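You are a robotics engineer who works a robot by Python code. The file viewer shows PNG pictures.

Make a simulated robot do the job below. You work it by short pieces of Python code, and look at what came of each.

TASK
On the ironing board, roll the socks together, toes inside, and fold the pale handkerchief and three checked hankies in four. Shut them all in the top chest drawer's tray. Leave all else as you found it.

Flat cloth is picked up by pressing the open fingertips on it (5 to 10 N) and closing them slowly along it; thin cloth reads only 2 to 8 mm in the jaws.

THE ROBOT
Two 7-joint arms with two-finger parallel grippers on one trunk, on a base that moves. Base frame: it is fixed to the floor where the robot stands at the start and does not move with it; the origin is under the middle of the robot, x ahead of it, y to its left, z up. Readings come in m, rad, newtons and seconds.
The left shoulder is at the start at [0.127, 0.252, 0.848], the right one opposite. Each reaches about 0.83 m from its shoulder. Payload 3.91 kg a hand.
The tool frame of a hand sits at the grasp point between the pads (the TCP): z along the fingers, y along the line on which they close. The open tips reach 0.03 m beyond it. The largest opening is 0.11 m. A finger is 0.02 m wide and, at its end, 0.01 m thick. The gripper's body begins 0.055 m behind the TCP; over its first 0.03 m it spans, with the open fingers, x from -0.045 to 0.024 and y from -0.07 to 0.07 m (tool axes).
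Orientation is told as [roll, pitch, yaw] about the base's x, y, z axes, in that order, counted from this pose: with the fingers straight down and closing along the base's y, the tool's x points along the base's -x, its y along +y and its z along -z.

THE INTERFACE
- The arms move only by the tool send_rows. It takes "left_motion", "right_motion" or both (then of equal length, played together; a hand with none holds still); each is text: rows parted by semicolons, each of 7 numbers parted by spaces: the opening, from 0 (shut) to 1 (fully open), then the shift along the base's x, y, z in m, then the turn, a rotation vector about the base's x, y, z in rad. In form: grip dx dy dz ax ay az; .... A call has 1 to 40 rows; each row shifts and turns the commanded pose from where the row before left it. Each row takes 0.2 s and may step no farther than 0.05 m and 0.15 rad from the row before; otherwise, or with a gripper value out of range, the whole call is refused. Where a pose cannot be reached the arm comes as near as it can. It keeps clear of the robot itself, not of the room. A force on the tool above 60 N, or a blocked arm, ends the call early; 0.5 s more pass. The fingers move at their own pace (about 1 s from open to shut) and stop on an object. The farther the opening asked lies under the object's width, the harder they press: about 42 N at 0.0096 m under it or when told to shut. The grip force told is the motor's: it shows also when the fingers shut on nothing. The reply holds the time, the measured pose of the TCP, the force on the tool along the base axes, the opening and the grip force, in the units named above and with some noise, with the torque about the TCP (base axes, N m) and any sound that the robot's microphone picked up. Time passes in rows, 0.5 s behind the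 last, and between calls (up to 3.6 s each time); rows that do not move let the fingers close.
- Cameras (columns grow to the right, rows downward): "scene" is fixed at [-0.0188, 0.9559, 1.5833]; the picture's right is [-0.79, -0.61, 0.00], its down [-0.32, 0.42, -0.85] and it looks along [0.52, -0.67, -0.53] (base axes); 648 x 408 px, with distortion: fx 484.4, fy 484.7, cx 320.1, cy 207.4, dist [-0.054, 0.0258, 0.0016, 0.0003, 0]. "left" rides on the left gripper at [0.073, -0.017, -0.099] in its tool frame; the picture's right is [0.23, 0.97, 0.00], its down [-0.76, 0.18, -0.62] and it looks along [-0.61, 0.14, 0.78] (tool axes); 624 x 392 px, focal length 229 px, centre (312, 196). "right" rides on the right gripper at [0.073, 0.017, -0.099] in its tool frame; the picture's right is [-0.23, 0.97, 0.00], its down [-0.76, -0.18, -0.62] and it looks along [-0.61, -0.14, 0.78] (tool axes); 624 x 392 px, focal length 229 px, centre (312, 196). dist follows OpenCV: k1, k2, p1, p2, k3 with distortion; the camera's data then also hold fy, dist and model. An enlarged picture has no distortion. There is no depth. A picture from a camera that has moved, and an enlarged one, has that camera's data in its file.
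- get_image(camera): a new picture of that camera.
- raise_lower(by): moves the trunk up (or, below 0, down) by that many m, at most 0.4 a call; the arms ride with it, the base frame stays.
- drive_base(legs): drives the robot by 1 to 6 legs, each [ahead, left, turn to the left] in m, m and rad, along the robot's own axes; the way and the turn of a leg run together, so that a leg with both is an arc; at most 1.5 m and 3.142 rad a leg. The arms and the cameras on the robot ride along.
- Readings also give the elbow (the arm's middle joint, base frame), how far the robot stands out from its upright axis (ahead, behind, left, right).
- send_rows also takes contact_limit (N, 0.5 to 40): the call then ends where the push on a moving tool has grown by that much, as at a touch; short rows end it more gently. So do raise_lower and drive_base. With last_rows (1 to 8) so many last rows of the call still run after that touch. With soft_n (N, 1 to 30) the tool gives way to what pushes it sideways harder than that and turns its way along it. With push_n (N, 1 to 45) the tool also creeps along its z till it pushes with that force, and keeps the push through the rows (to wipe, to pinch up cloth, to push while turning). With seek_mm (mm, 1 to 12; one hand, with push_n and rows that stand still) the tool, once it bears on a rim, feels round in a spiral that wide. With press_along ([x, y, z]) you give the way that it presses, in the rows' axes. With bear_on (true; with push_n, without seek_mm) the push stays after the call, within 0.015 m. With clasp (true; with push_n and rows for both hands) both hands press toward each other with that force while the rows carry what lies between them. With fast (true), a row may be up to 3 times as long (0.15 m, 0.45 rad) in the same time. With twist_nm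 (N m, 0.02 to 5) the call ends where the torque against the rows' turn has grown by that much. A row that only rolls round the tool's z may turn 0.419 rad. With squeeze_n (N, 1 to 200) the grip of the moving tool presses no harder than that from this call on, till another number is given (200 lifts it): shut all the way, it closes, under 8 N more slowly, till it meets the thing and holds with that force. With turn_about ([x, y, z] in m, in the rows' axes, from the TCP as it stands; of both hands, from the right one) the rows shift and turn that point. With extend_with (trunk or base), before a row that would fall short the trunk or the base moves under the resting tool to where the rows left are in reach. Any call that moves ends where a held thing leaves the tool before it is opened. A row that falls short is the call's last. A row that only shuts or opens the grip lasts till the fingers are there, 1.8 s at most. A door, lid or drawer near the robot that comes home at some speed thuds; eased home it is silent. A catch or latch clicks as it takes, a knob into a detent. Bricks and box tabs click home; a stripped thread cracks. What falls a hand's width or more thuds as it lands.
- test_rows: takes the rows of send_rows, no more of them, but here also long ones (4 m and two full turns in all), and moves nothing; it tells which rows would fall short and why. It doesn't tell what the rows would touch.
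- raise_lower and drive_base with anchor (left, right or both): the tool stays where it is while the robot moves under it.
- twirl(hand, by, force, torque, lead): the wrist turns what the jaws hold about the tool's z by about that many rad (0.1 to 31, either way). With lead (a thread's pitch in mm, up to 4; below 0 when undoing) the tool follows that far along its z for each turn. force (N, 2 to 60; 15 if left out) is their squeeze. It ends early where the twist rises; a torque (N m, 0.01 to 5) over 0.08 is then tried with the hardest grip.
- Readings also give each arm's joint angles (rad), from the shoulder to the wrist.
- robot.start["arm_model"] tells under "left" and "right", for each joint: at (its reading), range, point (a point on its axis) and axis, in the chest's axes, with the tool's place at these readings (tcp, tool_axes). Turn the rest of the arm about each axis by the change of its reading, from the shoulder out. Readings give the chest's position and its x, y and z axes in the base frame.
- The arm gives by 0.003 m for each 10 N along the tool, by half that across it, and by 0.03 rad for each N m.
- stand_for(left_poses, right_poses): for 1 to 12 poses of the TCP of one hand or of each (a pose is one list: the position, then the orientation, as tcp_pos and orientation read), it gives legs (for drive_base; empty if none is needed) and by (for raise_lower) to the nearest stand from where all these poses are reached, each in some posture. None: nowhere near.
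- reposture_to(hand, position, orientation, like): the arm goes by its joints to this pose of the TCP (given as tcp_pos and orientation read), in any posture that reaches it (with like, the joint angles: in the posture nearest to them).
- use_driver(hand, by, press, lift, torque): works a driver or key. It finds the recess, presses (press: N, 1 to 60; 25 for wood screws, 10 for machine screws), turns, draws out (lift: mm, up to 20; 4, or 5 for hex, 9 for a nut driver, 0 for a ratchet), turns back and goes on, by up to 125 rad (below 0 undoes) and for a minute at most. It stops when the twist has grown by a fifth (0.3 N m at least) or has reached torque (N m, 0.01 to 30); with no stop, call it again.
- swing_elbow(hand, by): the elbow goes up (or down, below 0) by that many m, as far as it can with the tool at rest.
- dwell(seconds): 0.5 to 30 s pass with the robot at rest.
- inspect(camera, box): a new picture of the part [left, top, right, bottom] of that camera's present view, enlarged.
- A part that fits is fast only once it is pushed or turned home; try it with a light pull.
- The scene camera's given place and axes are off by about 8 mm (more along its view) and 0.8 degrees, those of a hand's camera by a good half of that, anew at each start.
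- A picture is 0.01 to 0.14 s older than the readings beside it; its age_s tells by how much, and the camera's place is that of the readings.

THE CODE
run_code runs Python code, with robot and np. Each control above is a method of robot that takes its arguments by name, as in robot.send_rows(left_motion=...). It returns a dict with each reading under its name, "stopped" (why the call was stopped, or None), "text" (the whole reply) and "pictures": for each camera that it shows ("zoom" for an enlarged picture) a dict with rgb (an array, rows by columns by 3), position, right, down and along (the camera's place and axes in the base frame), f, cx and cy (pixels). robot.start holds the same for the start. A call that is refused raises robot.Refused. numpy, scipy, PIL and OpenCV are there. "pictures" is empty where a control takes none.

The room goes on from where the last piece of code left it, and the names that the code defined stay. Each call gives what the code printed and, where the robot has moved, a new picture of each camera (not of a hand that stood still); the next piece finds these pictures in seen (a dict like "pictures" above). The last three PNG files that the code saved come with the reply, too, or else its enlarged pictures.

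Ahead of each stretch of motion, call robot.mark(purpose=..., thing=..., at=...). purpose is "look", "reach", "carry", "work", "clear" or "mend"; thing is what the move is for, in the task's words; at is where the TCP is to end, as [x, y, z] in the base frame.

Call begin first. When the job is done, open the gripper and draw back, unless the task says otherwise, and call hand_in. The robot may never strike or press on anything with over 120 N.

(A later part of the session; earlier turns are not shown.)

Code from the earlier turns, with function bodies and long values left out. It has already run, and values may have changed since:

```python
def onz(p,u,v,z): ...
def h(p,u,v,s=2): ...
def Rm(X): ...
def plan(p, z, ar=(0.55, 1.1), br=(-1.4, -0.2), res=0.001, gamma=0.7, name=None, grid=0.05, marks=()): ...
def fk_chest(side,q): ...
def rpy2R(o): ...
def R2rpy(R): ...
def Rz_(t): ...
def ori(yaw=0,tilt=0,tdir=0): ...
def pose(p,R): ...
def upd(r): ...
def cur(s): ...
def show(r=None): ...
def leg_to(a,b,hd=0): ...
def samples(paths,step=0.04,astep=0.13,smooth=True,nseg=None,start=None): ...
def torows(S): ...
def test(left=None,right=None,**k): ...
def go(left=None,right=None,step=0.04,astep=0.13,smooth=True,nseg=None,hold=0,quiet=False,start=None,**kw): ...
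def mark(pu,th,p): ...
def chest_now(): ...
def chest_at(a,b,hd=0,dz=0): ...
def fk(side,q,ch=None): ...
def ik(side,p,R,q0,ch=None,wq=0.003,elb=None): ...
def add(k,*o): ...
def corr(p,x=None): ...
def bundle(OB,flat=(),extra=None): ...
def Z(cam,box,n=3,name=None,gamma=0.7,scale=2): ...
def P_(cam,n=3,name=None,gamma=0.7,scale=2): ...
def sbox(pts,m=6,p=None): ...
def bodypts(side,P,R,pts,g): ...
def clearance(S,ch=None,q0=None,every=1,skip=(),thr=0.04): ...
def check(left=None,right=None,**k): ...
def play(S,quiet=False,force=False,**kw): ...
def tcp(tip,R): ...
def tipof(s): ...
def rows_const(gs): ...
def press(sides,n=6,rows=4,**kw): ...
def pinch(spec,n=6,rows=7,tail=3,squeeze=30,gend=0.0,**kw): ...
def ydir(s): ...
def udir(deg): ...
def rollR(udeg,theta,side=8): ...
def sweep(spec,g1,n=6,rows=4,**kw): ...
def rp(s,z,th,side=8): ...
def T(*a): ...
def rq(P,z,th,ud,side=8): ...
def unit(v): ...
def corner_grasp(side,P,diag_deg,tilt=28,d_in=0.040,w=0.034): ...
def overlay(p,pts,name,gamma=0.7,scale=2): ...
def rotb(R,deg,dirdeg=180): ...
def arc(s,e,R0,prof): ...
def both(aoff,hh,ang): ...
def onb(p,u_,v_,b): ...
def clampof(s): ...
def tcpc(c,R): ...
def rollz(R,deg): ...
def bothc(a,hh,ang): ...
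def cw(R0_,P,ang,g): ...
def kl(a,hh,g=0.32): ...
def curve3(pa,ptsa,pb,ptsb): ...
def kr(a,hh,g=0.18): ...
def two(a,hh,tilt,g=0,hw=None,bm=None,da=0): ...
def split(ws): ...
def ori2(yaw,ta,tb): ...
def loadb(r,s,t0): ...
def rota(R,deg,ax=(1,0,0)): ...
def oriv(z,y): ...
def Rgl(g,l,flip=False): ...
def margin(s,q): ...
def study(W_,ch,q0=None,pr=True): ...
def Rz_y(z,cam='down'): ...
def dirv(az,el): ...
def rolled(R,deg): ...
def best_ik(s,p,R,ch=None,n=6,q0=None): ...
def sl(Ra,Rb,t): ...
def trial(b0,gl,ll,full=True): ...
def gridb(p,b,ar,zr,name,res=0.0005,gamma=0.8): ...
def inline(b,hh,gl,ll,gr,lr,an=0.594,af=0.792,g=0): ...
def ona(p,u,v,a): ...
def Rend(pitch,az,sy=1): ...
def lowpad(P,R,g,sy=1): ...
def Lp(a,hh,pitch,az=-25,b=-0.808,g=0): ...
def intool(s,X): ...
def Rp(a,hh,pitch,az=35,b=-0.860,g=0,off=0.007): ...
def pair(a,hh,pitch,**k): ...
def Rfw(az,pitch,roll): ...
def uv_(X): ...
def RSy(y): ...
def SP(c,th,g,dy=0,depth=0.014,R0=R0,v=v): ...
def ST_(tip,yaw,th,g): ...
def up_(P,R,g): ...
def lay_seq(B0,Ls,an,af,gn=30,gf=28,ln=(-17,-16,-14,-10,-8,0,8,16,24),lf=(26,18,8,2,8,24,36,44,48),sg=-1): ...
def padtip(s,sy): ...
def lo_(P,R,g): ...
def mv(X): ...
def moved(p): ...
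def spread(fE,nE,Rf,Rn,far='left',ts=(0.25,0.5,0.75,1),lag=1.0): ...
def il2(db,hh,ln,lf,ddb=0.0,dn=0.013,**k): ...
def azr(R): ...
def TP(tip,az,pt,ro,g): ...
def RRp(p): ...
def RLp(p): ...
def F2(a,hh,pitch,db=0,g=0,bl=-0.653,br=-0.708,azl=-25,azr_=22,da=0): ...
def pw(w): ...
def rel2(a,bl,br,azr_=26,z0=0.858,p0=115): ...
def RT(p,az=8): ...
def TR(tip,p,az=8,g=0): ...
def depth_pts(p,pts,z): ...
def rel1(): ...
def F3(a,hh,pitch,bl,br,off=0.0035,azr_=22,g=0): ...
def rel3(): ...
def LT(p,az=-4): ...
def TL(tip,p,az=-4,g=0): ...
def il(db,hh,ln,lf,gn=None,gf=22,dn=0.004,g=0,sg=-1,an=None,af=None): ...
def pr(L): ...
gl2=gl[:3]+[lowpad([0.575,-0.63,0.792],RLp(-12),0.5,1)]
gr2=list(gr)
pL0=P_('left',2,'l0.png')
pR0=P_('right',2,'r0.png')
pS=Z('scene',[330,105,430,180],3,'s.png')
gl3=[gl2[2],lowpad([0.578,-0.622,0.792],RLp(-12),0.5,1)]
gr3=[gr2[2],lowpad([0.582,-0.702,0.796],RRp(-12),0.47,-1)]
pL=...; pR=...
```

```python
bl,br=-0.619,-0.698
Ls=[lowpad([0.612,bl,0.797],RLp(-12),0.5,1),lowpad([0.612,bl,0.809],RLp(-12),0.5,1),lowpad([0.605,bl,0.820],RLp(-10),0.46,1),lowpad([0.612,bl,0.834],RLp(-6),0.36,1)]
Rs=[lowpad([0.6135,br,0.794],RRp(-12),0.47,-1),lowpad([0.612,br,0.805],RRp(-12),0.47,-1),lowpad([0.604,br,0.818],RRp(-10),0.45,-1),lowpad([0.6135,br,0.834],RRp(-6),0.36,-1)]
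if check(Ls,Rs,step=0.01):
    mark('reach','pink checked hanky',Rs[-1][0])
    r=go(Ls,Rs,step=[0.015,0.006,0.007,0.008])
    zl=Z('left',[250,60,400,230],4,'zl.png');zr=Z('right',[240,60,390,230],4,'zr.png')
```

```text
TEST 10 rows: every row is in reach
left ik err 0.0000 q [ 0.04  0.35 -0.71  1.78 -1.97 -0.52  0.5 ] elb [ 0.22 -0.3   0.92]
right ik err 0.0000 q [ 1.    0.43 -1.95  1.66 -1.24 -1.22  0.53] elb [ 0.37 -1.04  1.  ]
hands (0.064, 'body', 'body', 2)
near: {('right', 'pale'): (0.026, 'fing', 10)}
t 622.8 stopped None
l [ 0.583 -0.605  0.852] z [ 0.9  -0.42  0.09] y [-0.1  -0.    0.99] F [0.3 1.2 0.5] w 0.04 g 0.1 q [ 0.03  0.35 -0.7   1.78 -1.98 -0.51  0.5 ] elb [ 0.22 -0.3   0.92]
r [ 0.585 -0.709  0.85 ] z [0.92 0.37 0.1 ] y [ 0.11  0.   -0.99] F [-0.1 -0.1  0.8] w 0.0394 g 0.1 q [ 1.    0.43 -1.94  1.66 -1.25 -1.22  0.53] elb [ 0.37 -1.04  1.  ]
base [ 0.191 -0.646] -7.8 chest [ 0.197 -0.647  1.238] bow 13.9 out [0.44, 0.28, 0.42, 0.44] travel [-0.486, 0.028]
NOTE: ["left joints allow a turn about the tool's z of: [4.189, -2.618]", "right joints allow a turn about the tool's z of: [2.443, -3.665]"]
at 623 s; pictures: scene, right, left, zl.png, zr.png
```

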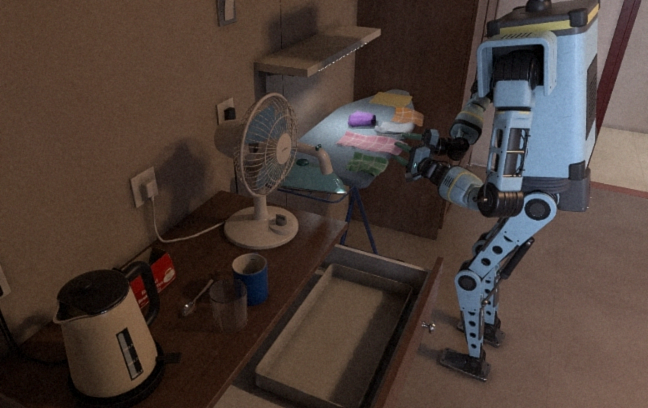

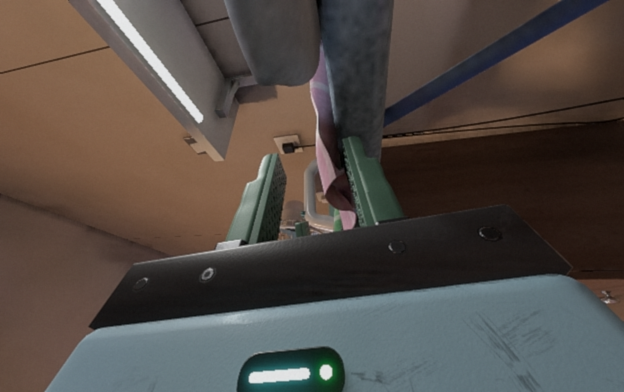

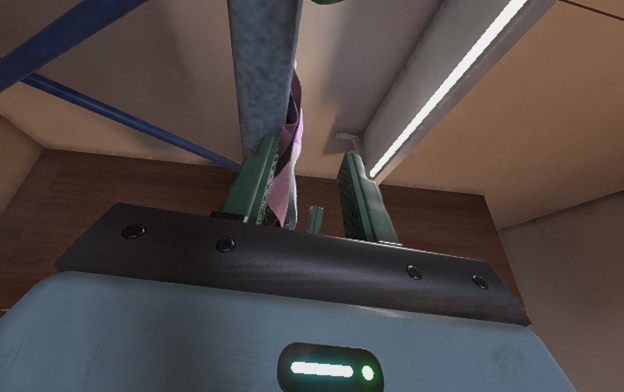

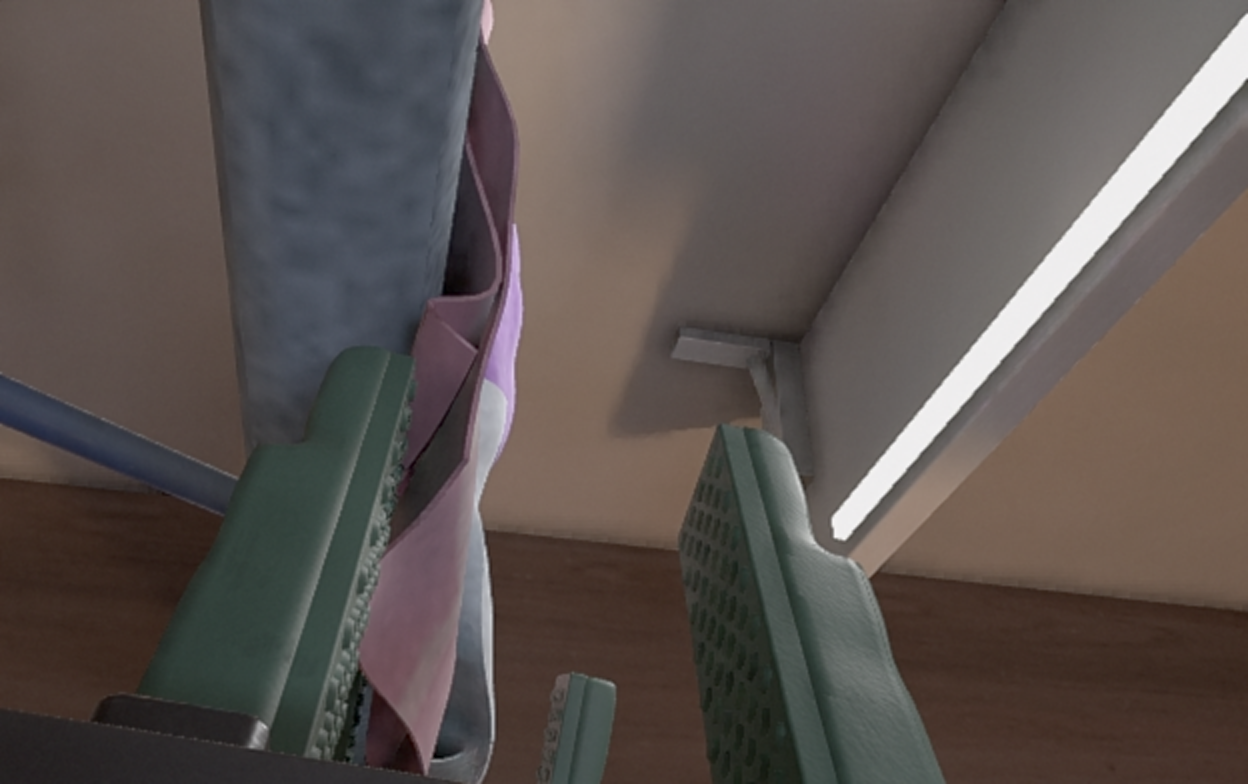

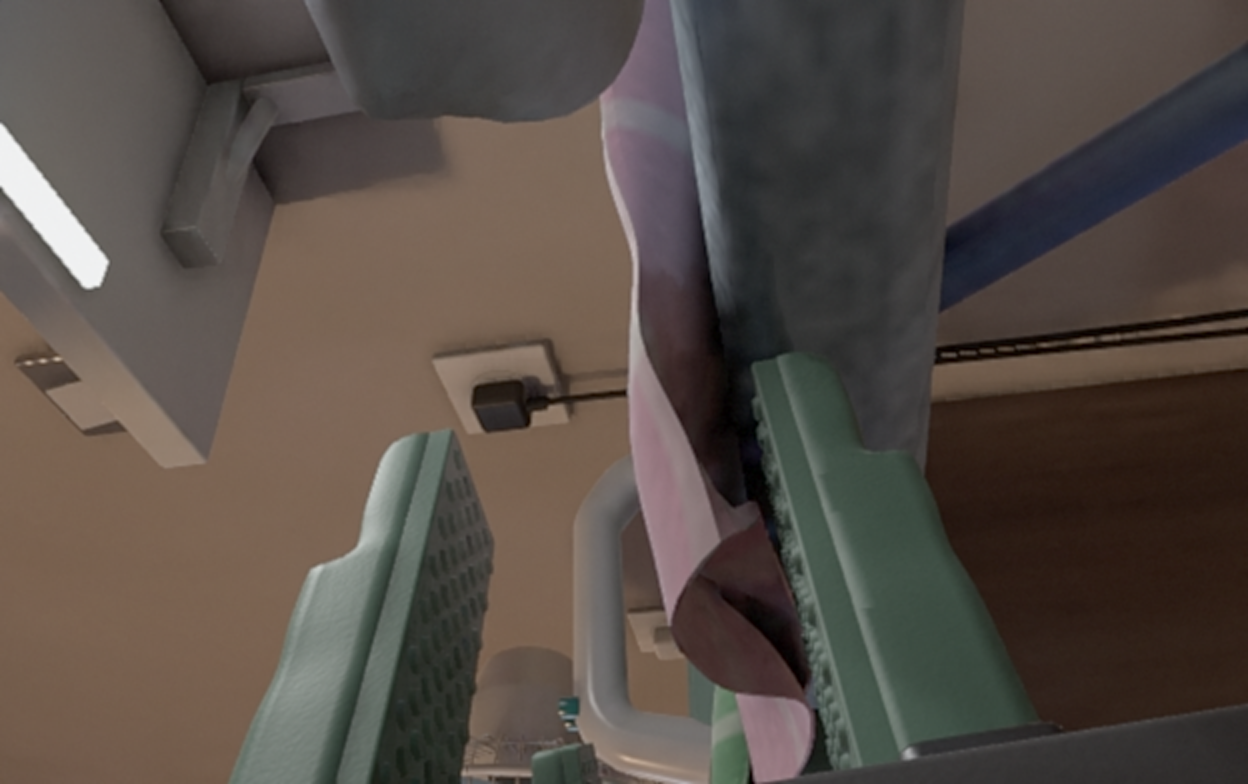

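```python
pS=Z('scene',[375,130,425,172],3,'s.png')
for uv in [(430,300),(495,285),(465,462),(405,470),(380,560)]:
    print(uv,onb(zl,uv[0]/2,uv[1]/2,-0.600),onb(zl,uv[0]/2,uv[1]/2,-0.612))
```

```text
(430, 300) [ 0.621 -0.6    0.831] [ 0.632 -0.612  0.832]
(495, 285) [ 0.625 -0.6    0.839] [ 0.636 -0.612  0.841]
(465, 462) [ 0.597 -0.6    0.837] [ 0.605 -0.612  0.838]
(405, 470) [ 0.595 -0.6    0.83 ] [ 0.603 -0.612  0.83 ]
(380, 560) [ 0.582 -0.6    0.828] [ 0.589 -0.612  0.828]
at 623 s; pictures: s.png
```

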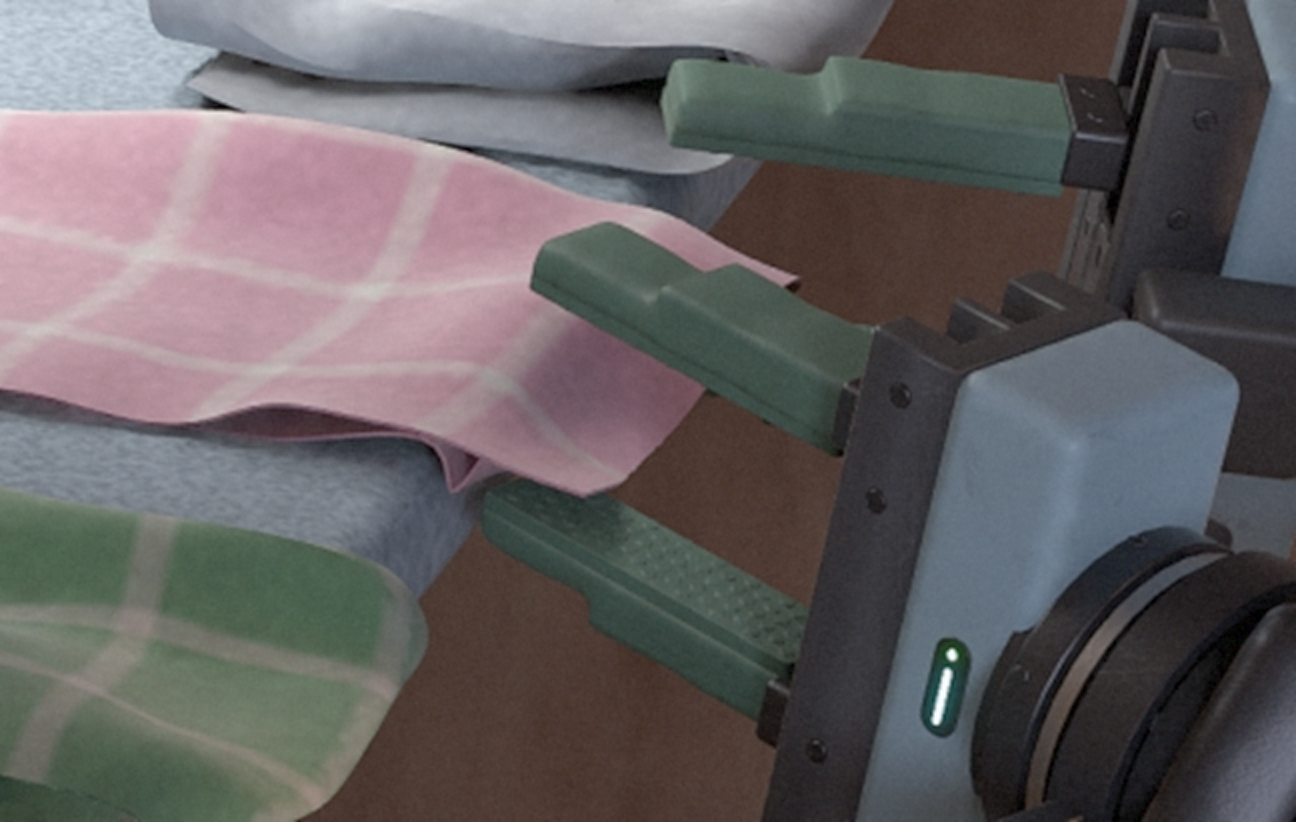

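```python
R0=RRp(-4)
Rs=[lowpad([0.6135,br,0.837],RRp(-4),0.15,-1),(tcp([0.6135,br,0.839],R0),R0,0.0)]
Ls=[lowpad([0.603,bl,0.831],RLp(-8),0.42,1),lowpad([0.598,bl,0.822],RLp(-10),0.46,1)]
mark('mend','pink checked hanky',Rs[-1][0])
r=go(Ls,Rs,step=0.01,nseg=[3,3],hold=2,quiet=True)
R1=RRp(12)
Rs=[(tcp([0.60,br,0.866],R1),R1,0.0)]
Ls=[lowpad([0.592,bl,0.808],RLp(-12),0.5,1)]
r=go(Ls,Rs,step=0.008)
zl=Z('left',[250,60,400,230],4,'zl.png');zr=Z('right',[240,60,390,230],4,'zr.png');pS=Z('scene',[375,130,425,172],3,'s.png')
```

```text
t 626.1 stopped None
l [ 0.56  -0.606  0.829] z [ 0.89 -0.43  0.19] y [-0.21  0.    0.98] F [-0.   0.8  0.3] w 0.0541 g 0.1 q [ 0.08  0.39 -0.84  1.65 -2.15 -0.74  0.66] elb [ 0.23 -0.29  0.92]
r [ 0.573 -0.709  0.872] z [ 0.91  0.38 -0.19] y [-0.21  0.   -0.98] F [0.  0.2 1.1] w 0.0022 g 37.6 q [ 1.07  0.52 -1.89  1.95 -0.83 -1.13  0.32] elb [ 0.38 -1.07  1.02]
base [ 0.191 -0.646] -7.8 chest [ 0.196 -0.647  1.238] bow 13.8 out [0.42, 0.28, 0.43, 0.46] travel [-0.486, 0.028]
NOTE: ["left joints allow a turn about the tool's z of: [4.014, -2.443]", "right joints allow a turn about the tool's z of: [4.363, -3.84]"]
at 626 s; pictures: scene, right, left, zl.png, zr.png, s.png
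```

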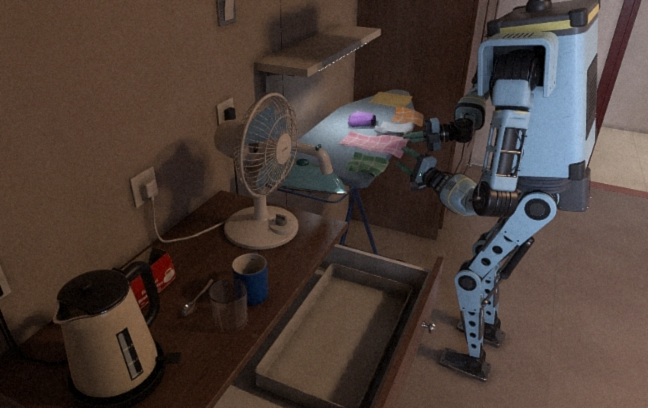

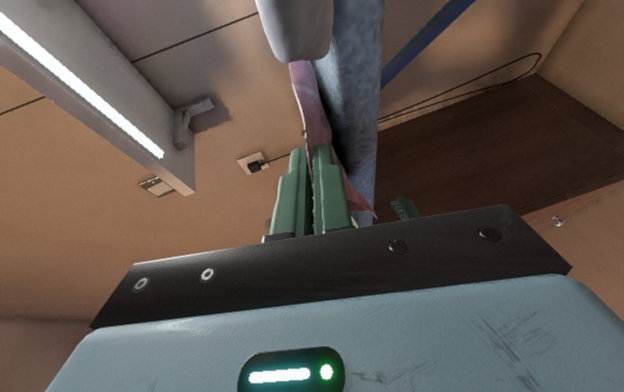

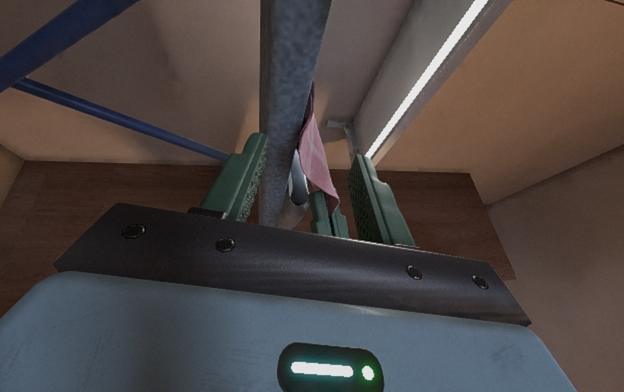

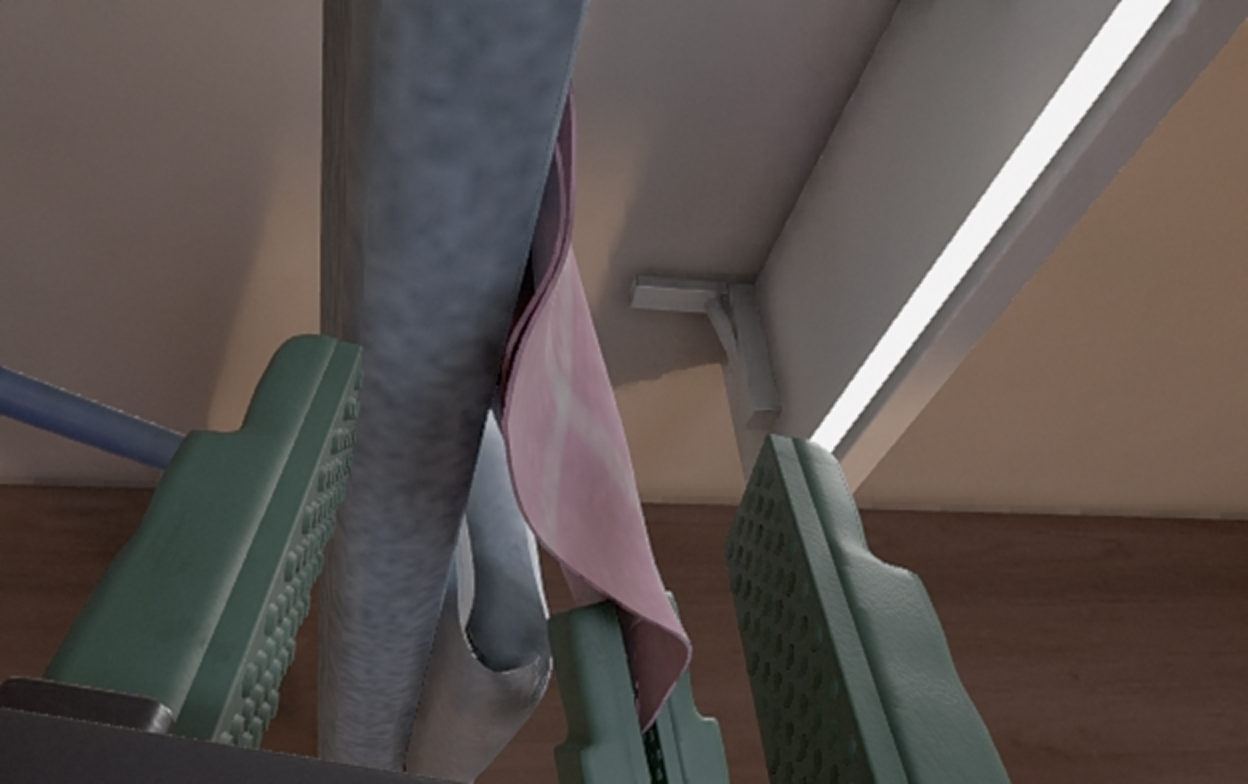

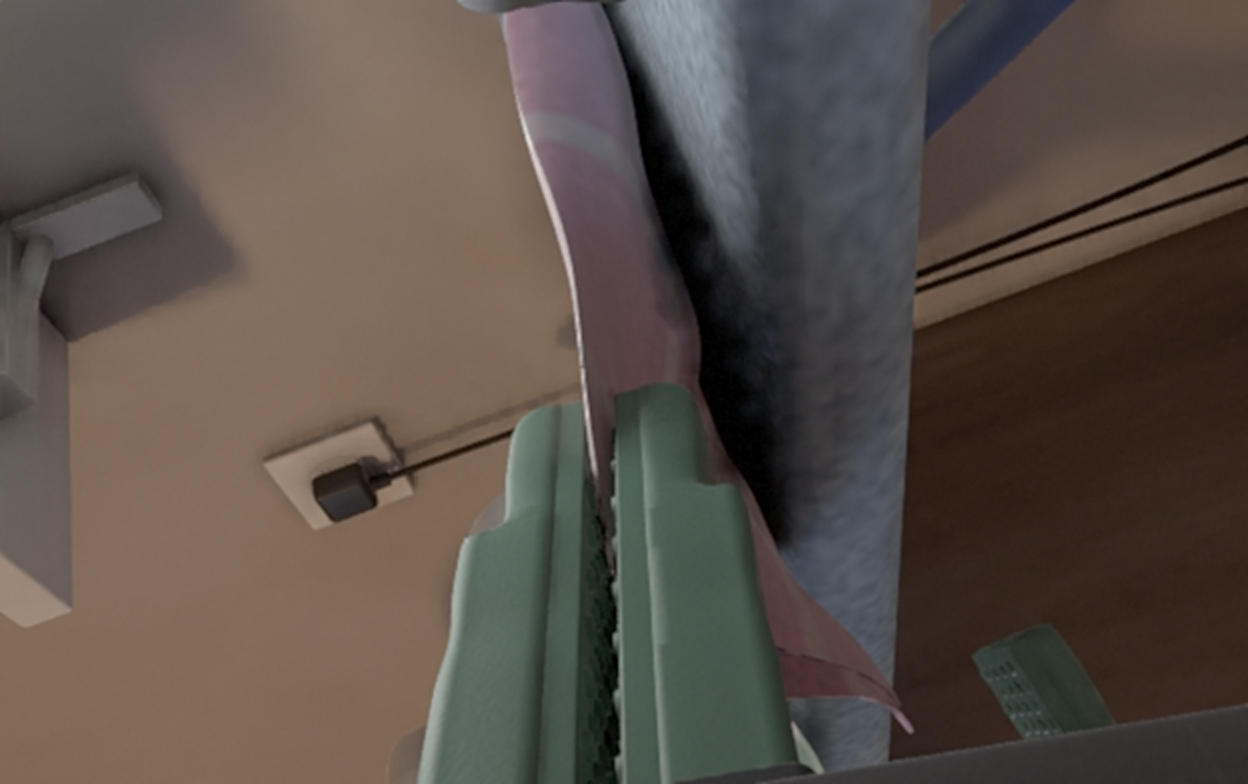

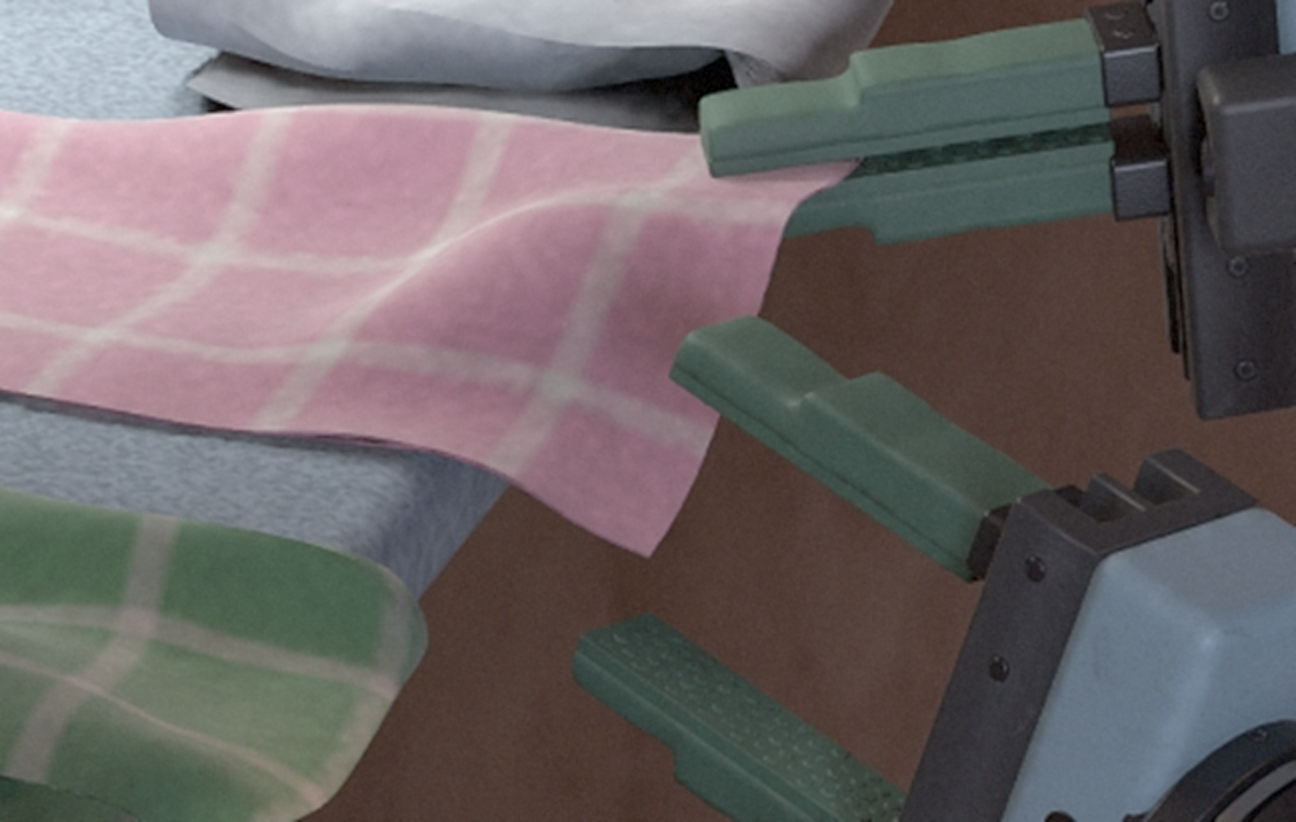

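```python
print(T(h(pS,650,556),h(zr,912,732)))
print(T(h(pS,650,556),h(zl,503,405)))
print(T(h(zr,912,732),h(zl,503,405)))
```

```text
(array([ 0.583, -0.607,  0.825]), [0.0012, 0.0012])
(array([ 0.584, -0.606,  0.823]), [0.0025, 0.0025])
(array([ 0.585, -0.604,  0.823]), [0.0016, 0.0016])
at 626 s; pictures: none, as the robot has not moved
```

```python
bl=-0.621
Ls=[lowpad([0.608,bl,0.813],RLp(-10),0.48,1),lowpad([0.607,bl,0.842],RLp(0),0.36,1),lowpad([0.605,bl,0.857],RLp(10),0.2,1)]
mark('reach','pink checked hanky',Ls[-1][0])
r=go(Ls,None,step=[0.009,0.009,0.008],quiet=True)
zl=Z('left',[250,60,400,230],4,'zl.png');pS=Z('scene',[375,130,425,172],3,'s.png');show()
```

```text
t 628.2 stopped None
l [ 0.58  -0.609  0.872] z [ 0.9  -0.41 -0.15] y [0.17 0.   0.99] F [0.1 1.  0.2] w 0.0221 g 0.1 q [-0.01  0.34 -0.66  2.03 -1.03 -0.47 -0.34] elb [ 0.21 -0.3   0.92]
r [ 0.573 -0.71   0.872] z [ 0.91  0.37 -0.19] y [-0.21  0.   -0.98] F [-0.3 -0.1  0.9] w 0.0022 g 37.5 q [ 1.07  0.52 -1.89  1.95 -0.83 -1.13  0.32] elb [ 0.38 -1.07  1.02]
base [ 0.191 -0.646] -7.8 chest [ 0.197 -0.647  1.238] bow 13.9 out [0.42, 0.28, 0.42, 0.46] travel [-0.486, 0.028]
NOTE: ["left joints allow a turn about the tool's z of: [3.142, -1.396]"]
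at 628 s; pictures: scene, left, zl.png, s.png
```

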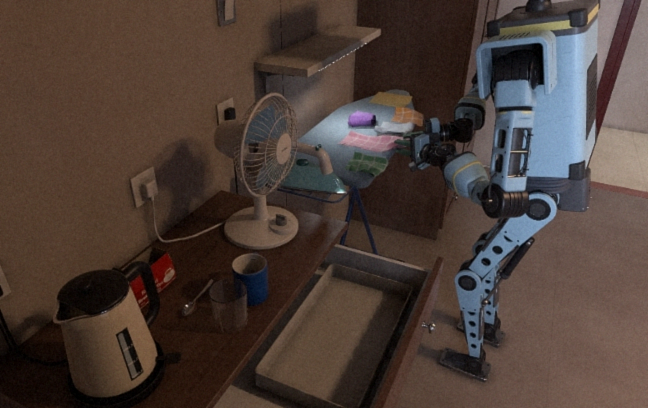

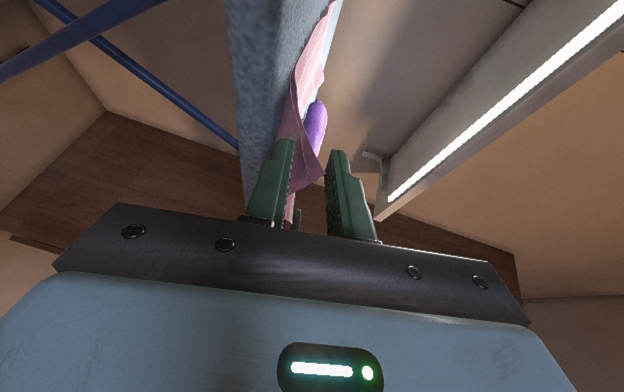

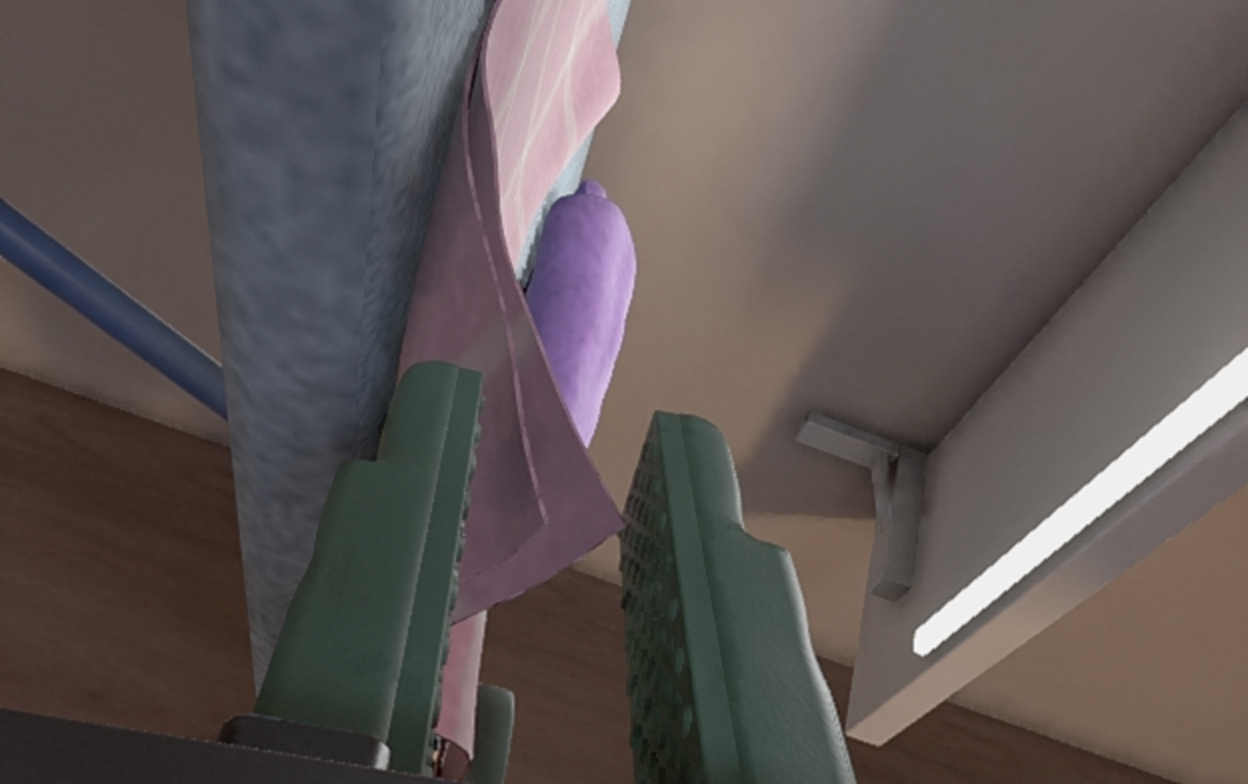

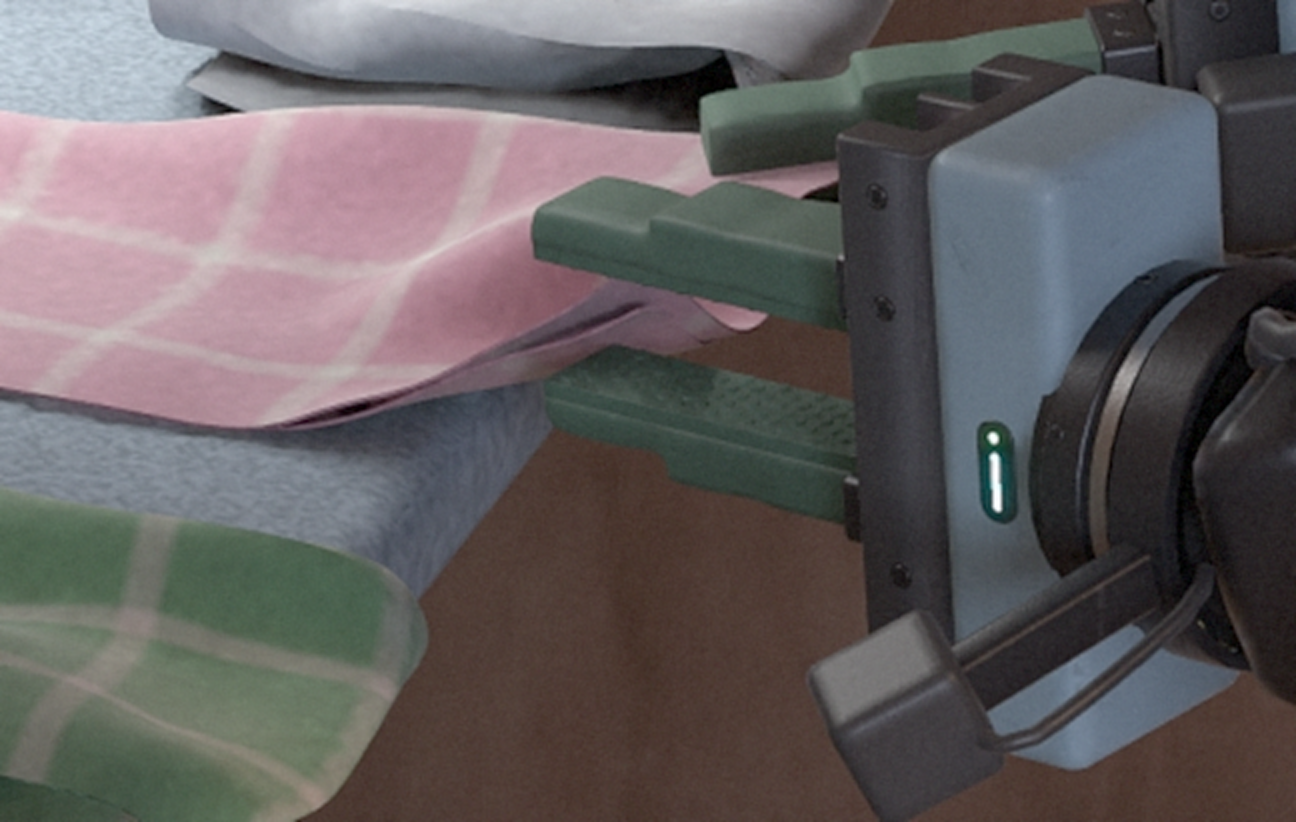

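```python
print(T(h(pS,645,305),h(zl,546,521)))
R1=RLp(12)
mark('reach','pink checked hanky',tcp([0.605,bl,0.864],R1))
r=go([(tcp([0.605,bl,0.864],R1),R1,0.0)],None,nseg=[3],hold=2)
zl=Z('left',[250,60,400,230],4,'zl.png');pS=Z('scene',[330,105,430,180],3,'s.png')
```

```text
(array([ 0.592, -0.617,  0.867]), [0.0021, 0.0021])
t 629.4 stopped None
l [ 0.579 -0.609  0.869] z [ 0.89 -0.43 -0.19] y [0.21 0.   0.98] F [0.1 1.1 0.5] w 0.0022 g 28.4 q [ 0.01  0.38 -0.68  2.04 -0.94 -0.51 -0.38] elb [ 0.22 -0.29  0.92]
r [ 0.573 -0.709  0.872] z [ 0.91  0.37 -0.19] y [-0.21  0.   -0.98] F [0. 0. 1.] w 0.0022 g 37.9 q [ 1.07  0.52 -1.89  1.95 -0.83 -1.13  0.32] elb [ 0.38 -1.07  1.02]
base [ 0.191 -0.646] -7.8 chest [ 0.197 -0.647  1.238] bow 13.9 out [0.42, 0.28, 0.43, 0.46] travel [-0.486, 0.028]
NOTE: ["left joints allow a turn about the tool's z of: [3.84, -1.571]"]
at 629 s; pictures: scene, left, zl.png, s.png
```

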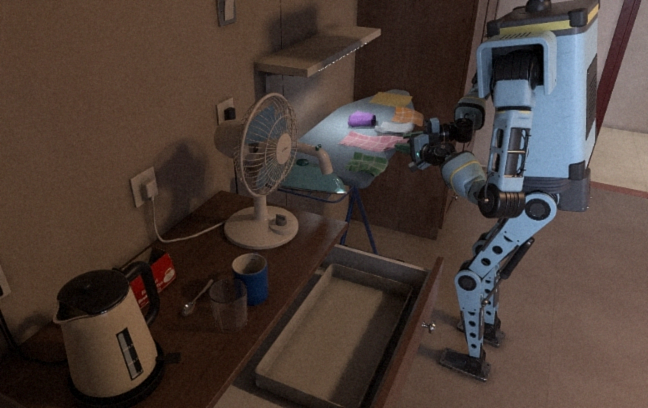

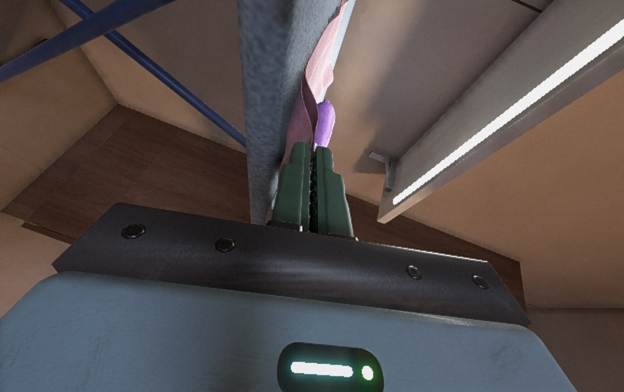

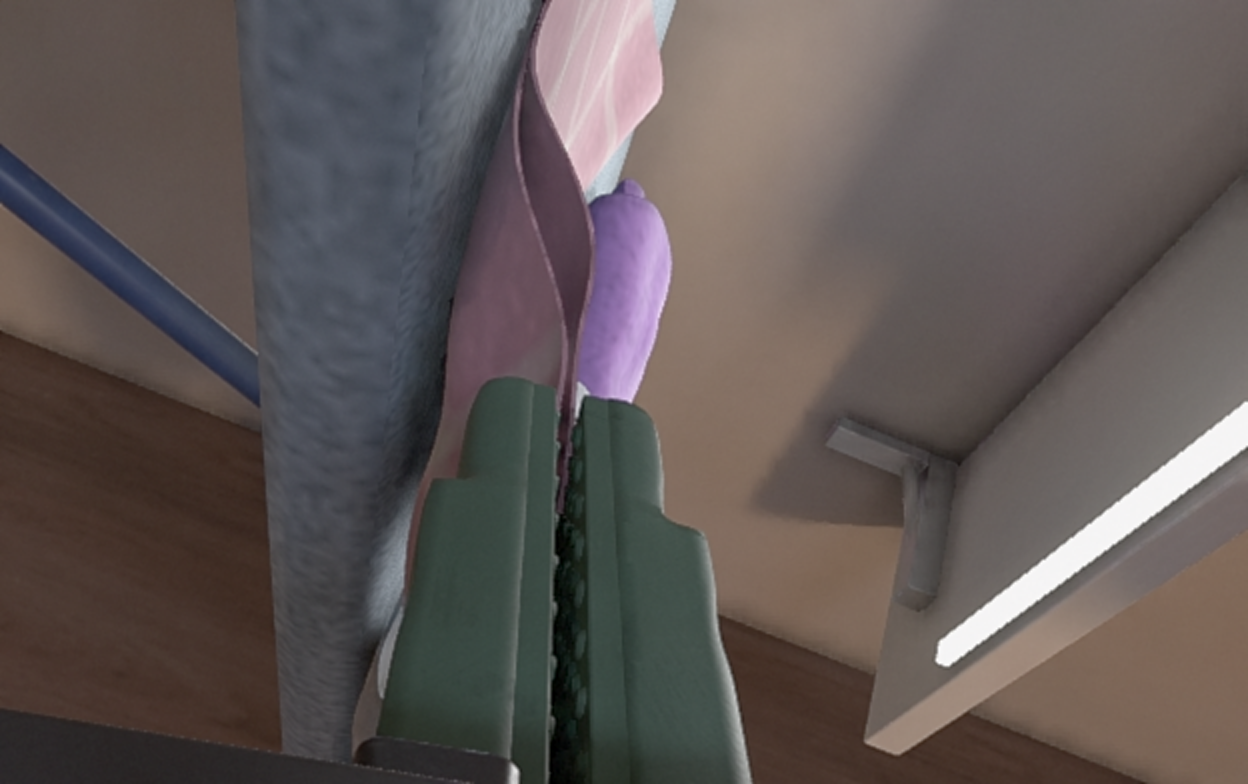

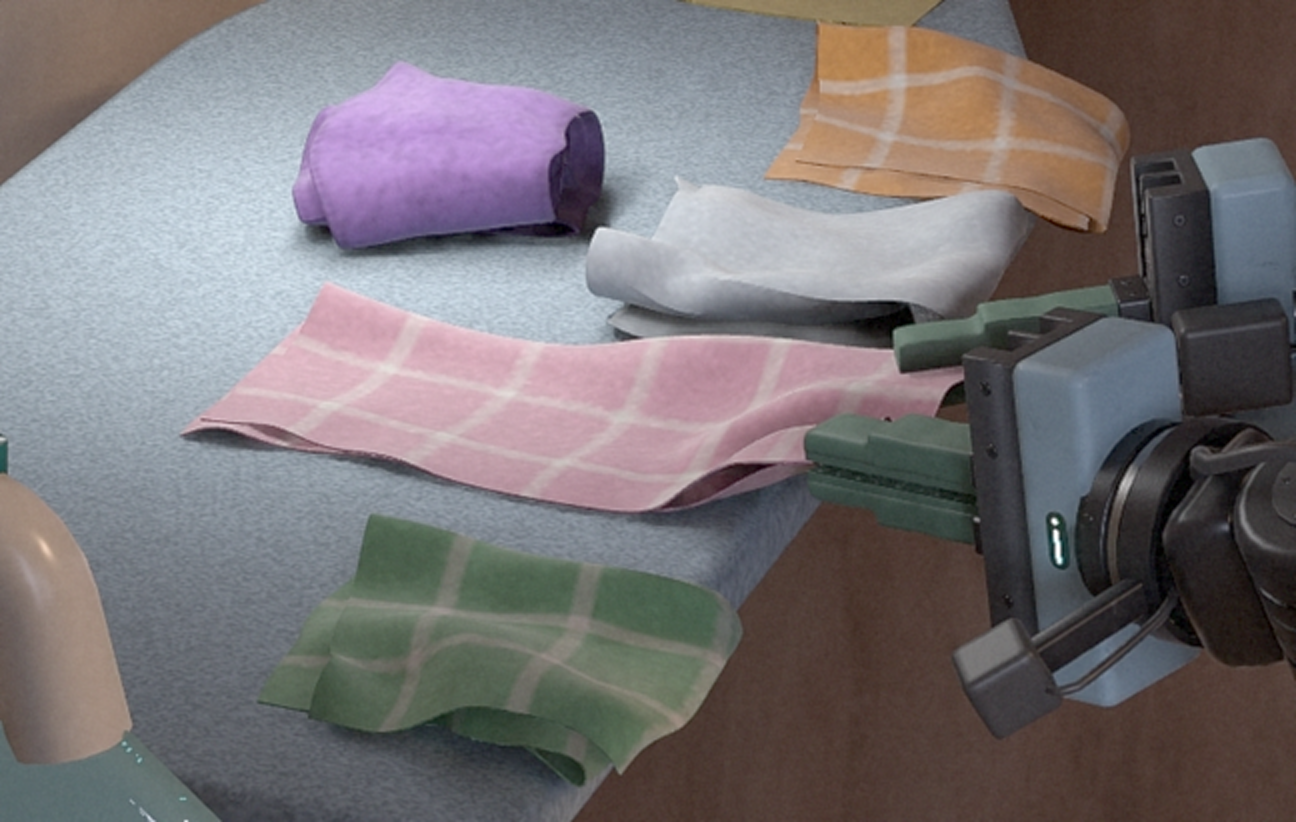

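```python
bl,br=-0.611,-0.698
W1=[F3(0.565,0.048,20,-0.613,br,off=-0.003),F3(0.516,0.074,30,bl,br,off=-0.004)]
L=[w[0] for w in W1];R_=[w[1] for w in W1]
if check(L,R_,step=0.014):
    mark('work','pink checked hanky',R_[-1][0])
    r=go(L,R_,step=0.014)
    pS=Z('scene',[345,105,445,180],3,'s.png');pL=P_('left',2,'l.png');pR=P_('right',2,'r.png')
```

```text
TEST 9 rows: every row is in reach
left ik err 0.0000 q [-0.05  0.5  -0.83  2.47 -0.55 -1.   -0.64] elb [ 0.2  -0.25  0.94]
right ik err 0.0000 q [ 1.12  0.58 -1.88  2.36 -0.4  -1.34  0.11] elb [ 0.38 -1.09  1.04]
hands (0.062, 'body', 'body', 0)
near: {('right', 'pale'): (0.031, 'fing', 0)}
t 631.7 stopped None
l [ 0.488 -0.598  0.926] z [ 0.78 -0.42 -0.45] y [0.5  0.   0.87] F [ 0.4  1.  -0.3] w 0.0022 g 28.5 q [-0.01  0.54 -0.87  2.48 -0.56 -1.03 -0.58] elb [ 0.22 -0.24  0.94]
r [ 0.495 -0.709  0.921] z [ 0.8   0.38 -0.46] y [-0.5  -0.   -0.87] F [-0.1 -0.2  0.7] w 0.0022 g 38.3 q [ 1.12  0.58 -1.88  2.36 -0.4  -1.33  0.11] elb [ 0.38 -1.09  1.04]
base [ 0.191 -0.646] -7.8 chest [ 0.196 -0.647  1.238] bow 13.9 out [0.35, 0.28, 0.48, 0.48] travel [-0.486, 0.028]
NOTE: ["left joints allow a turn about the tool's z of: [3.84, 0.0]", "right joints allow a turn about the tool's z of: [3.491, -3.84]"]
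at 632 s; pictures: scene, right, left, s.png, l.png, r.png
```

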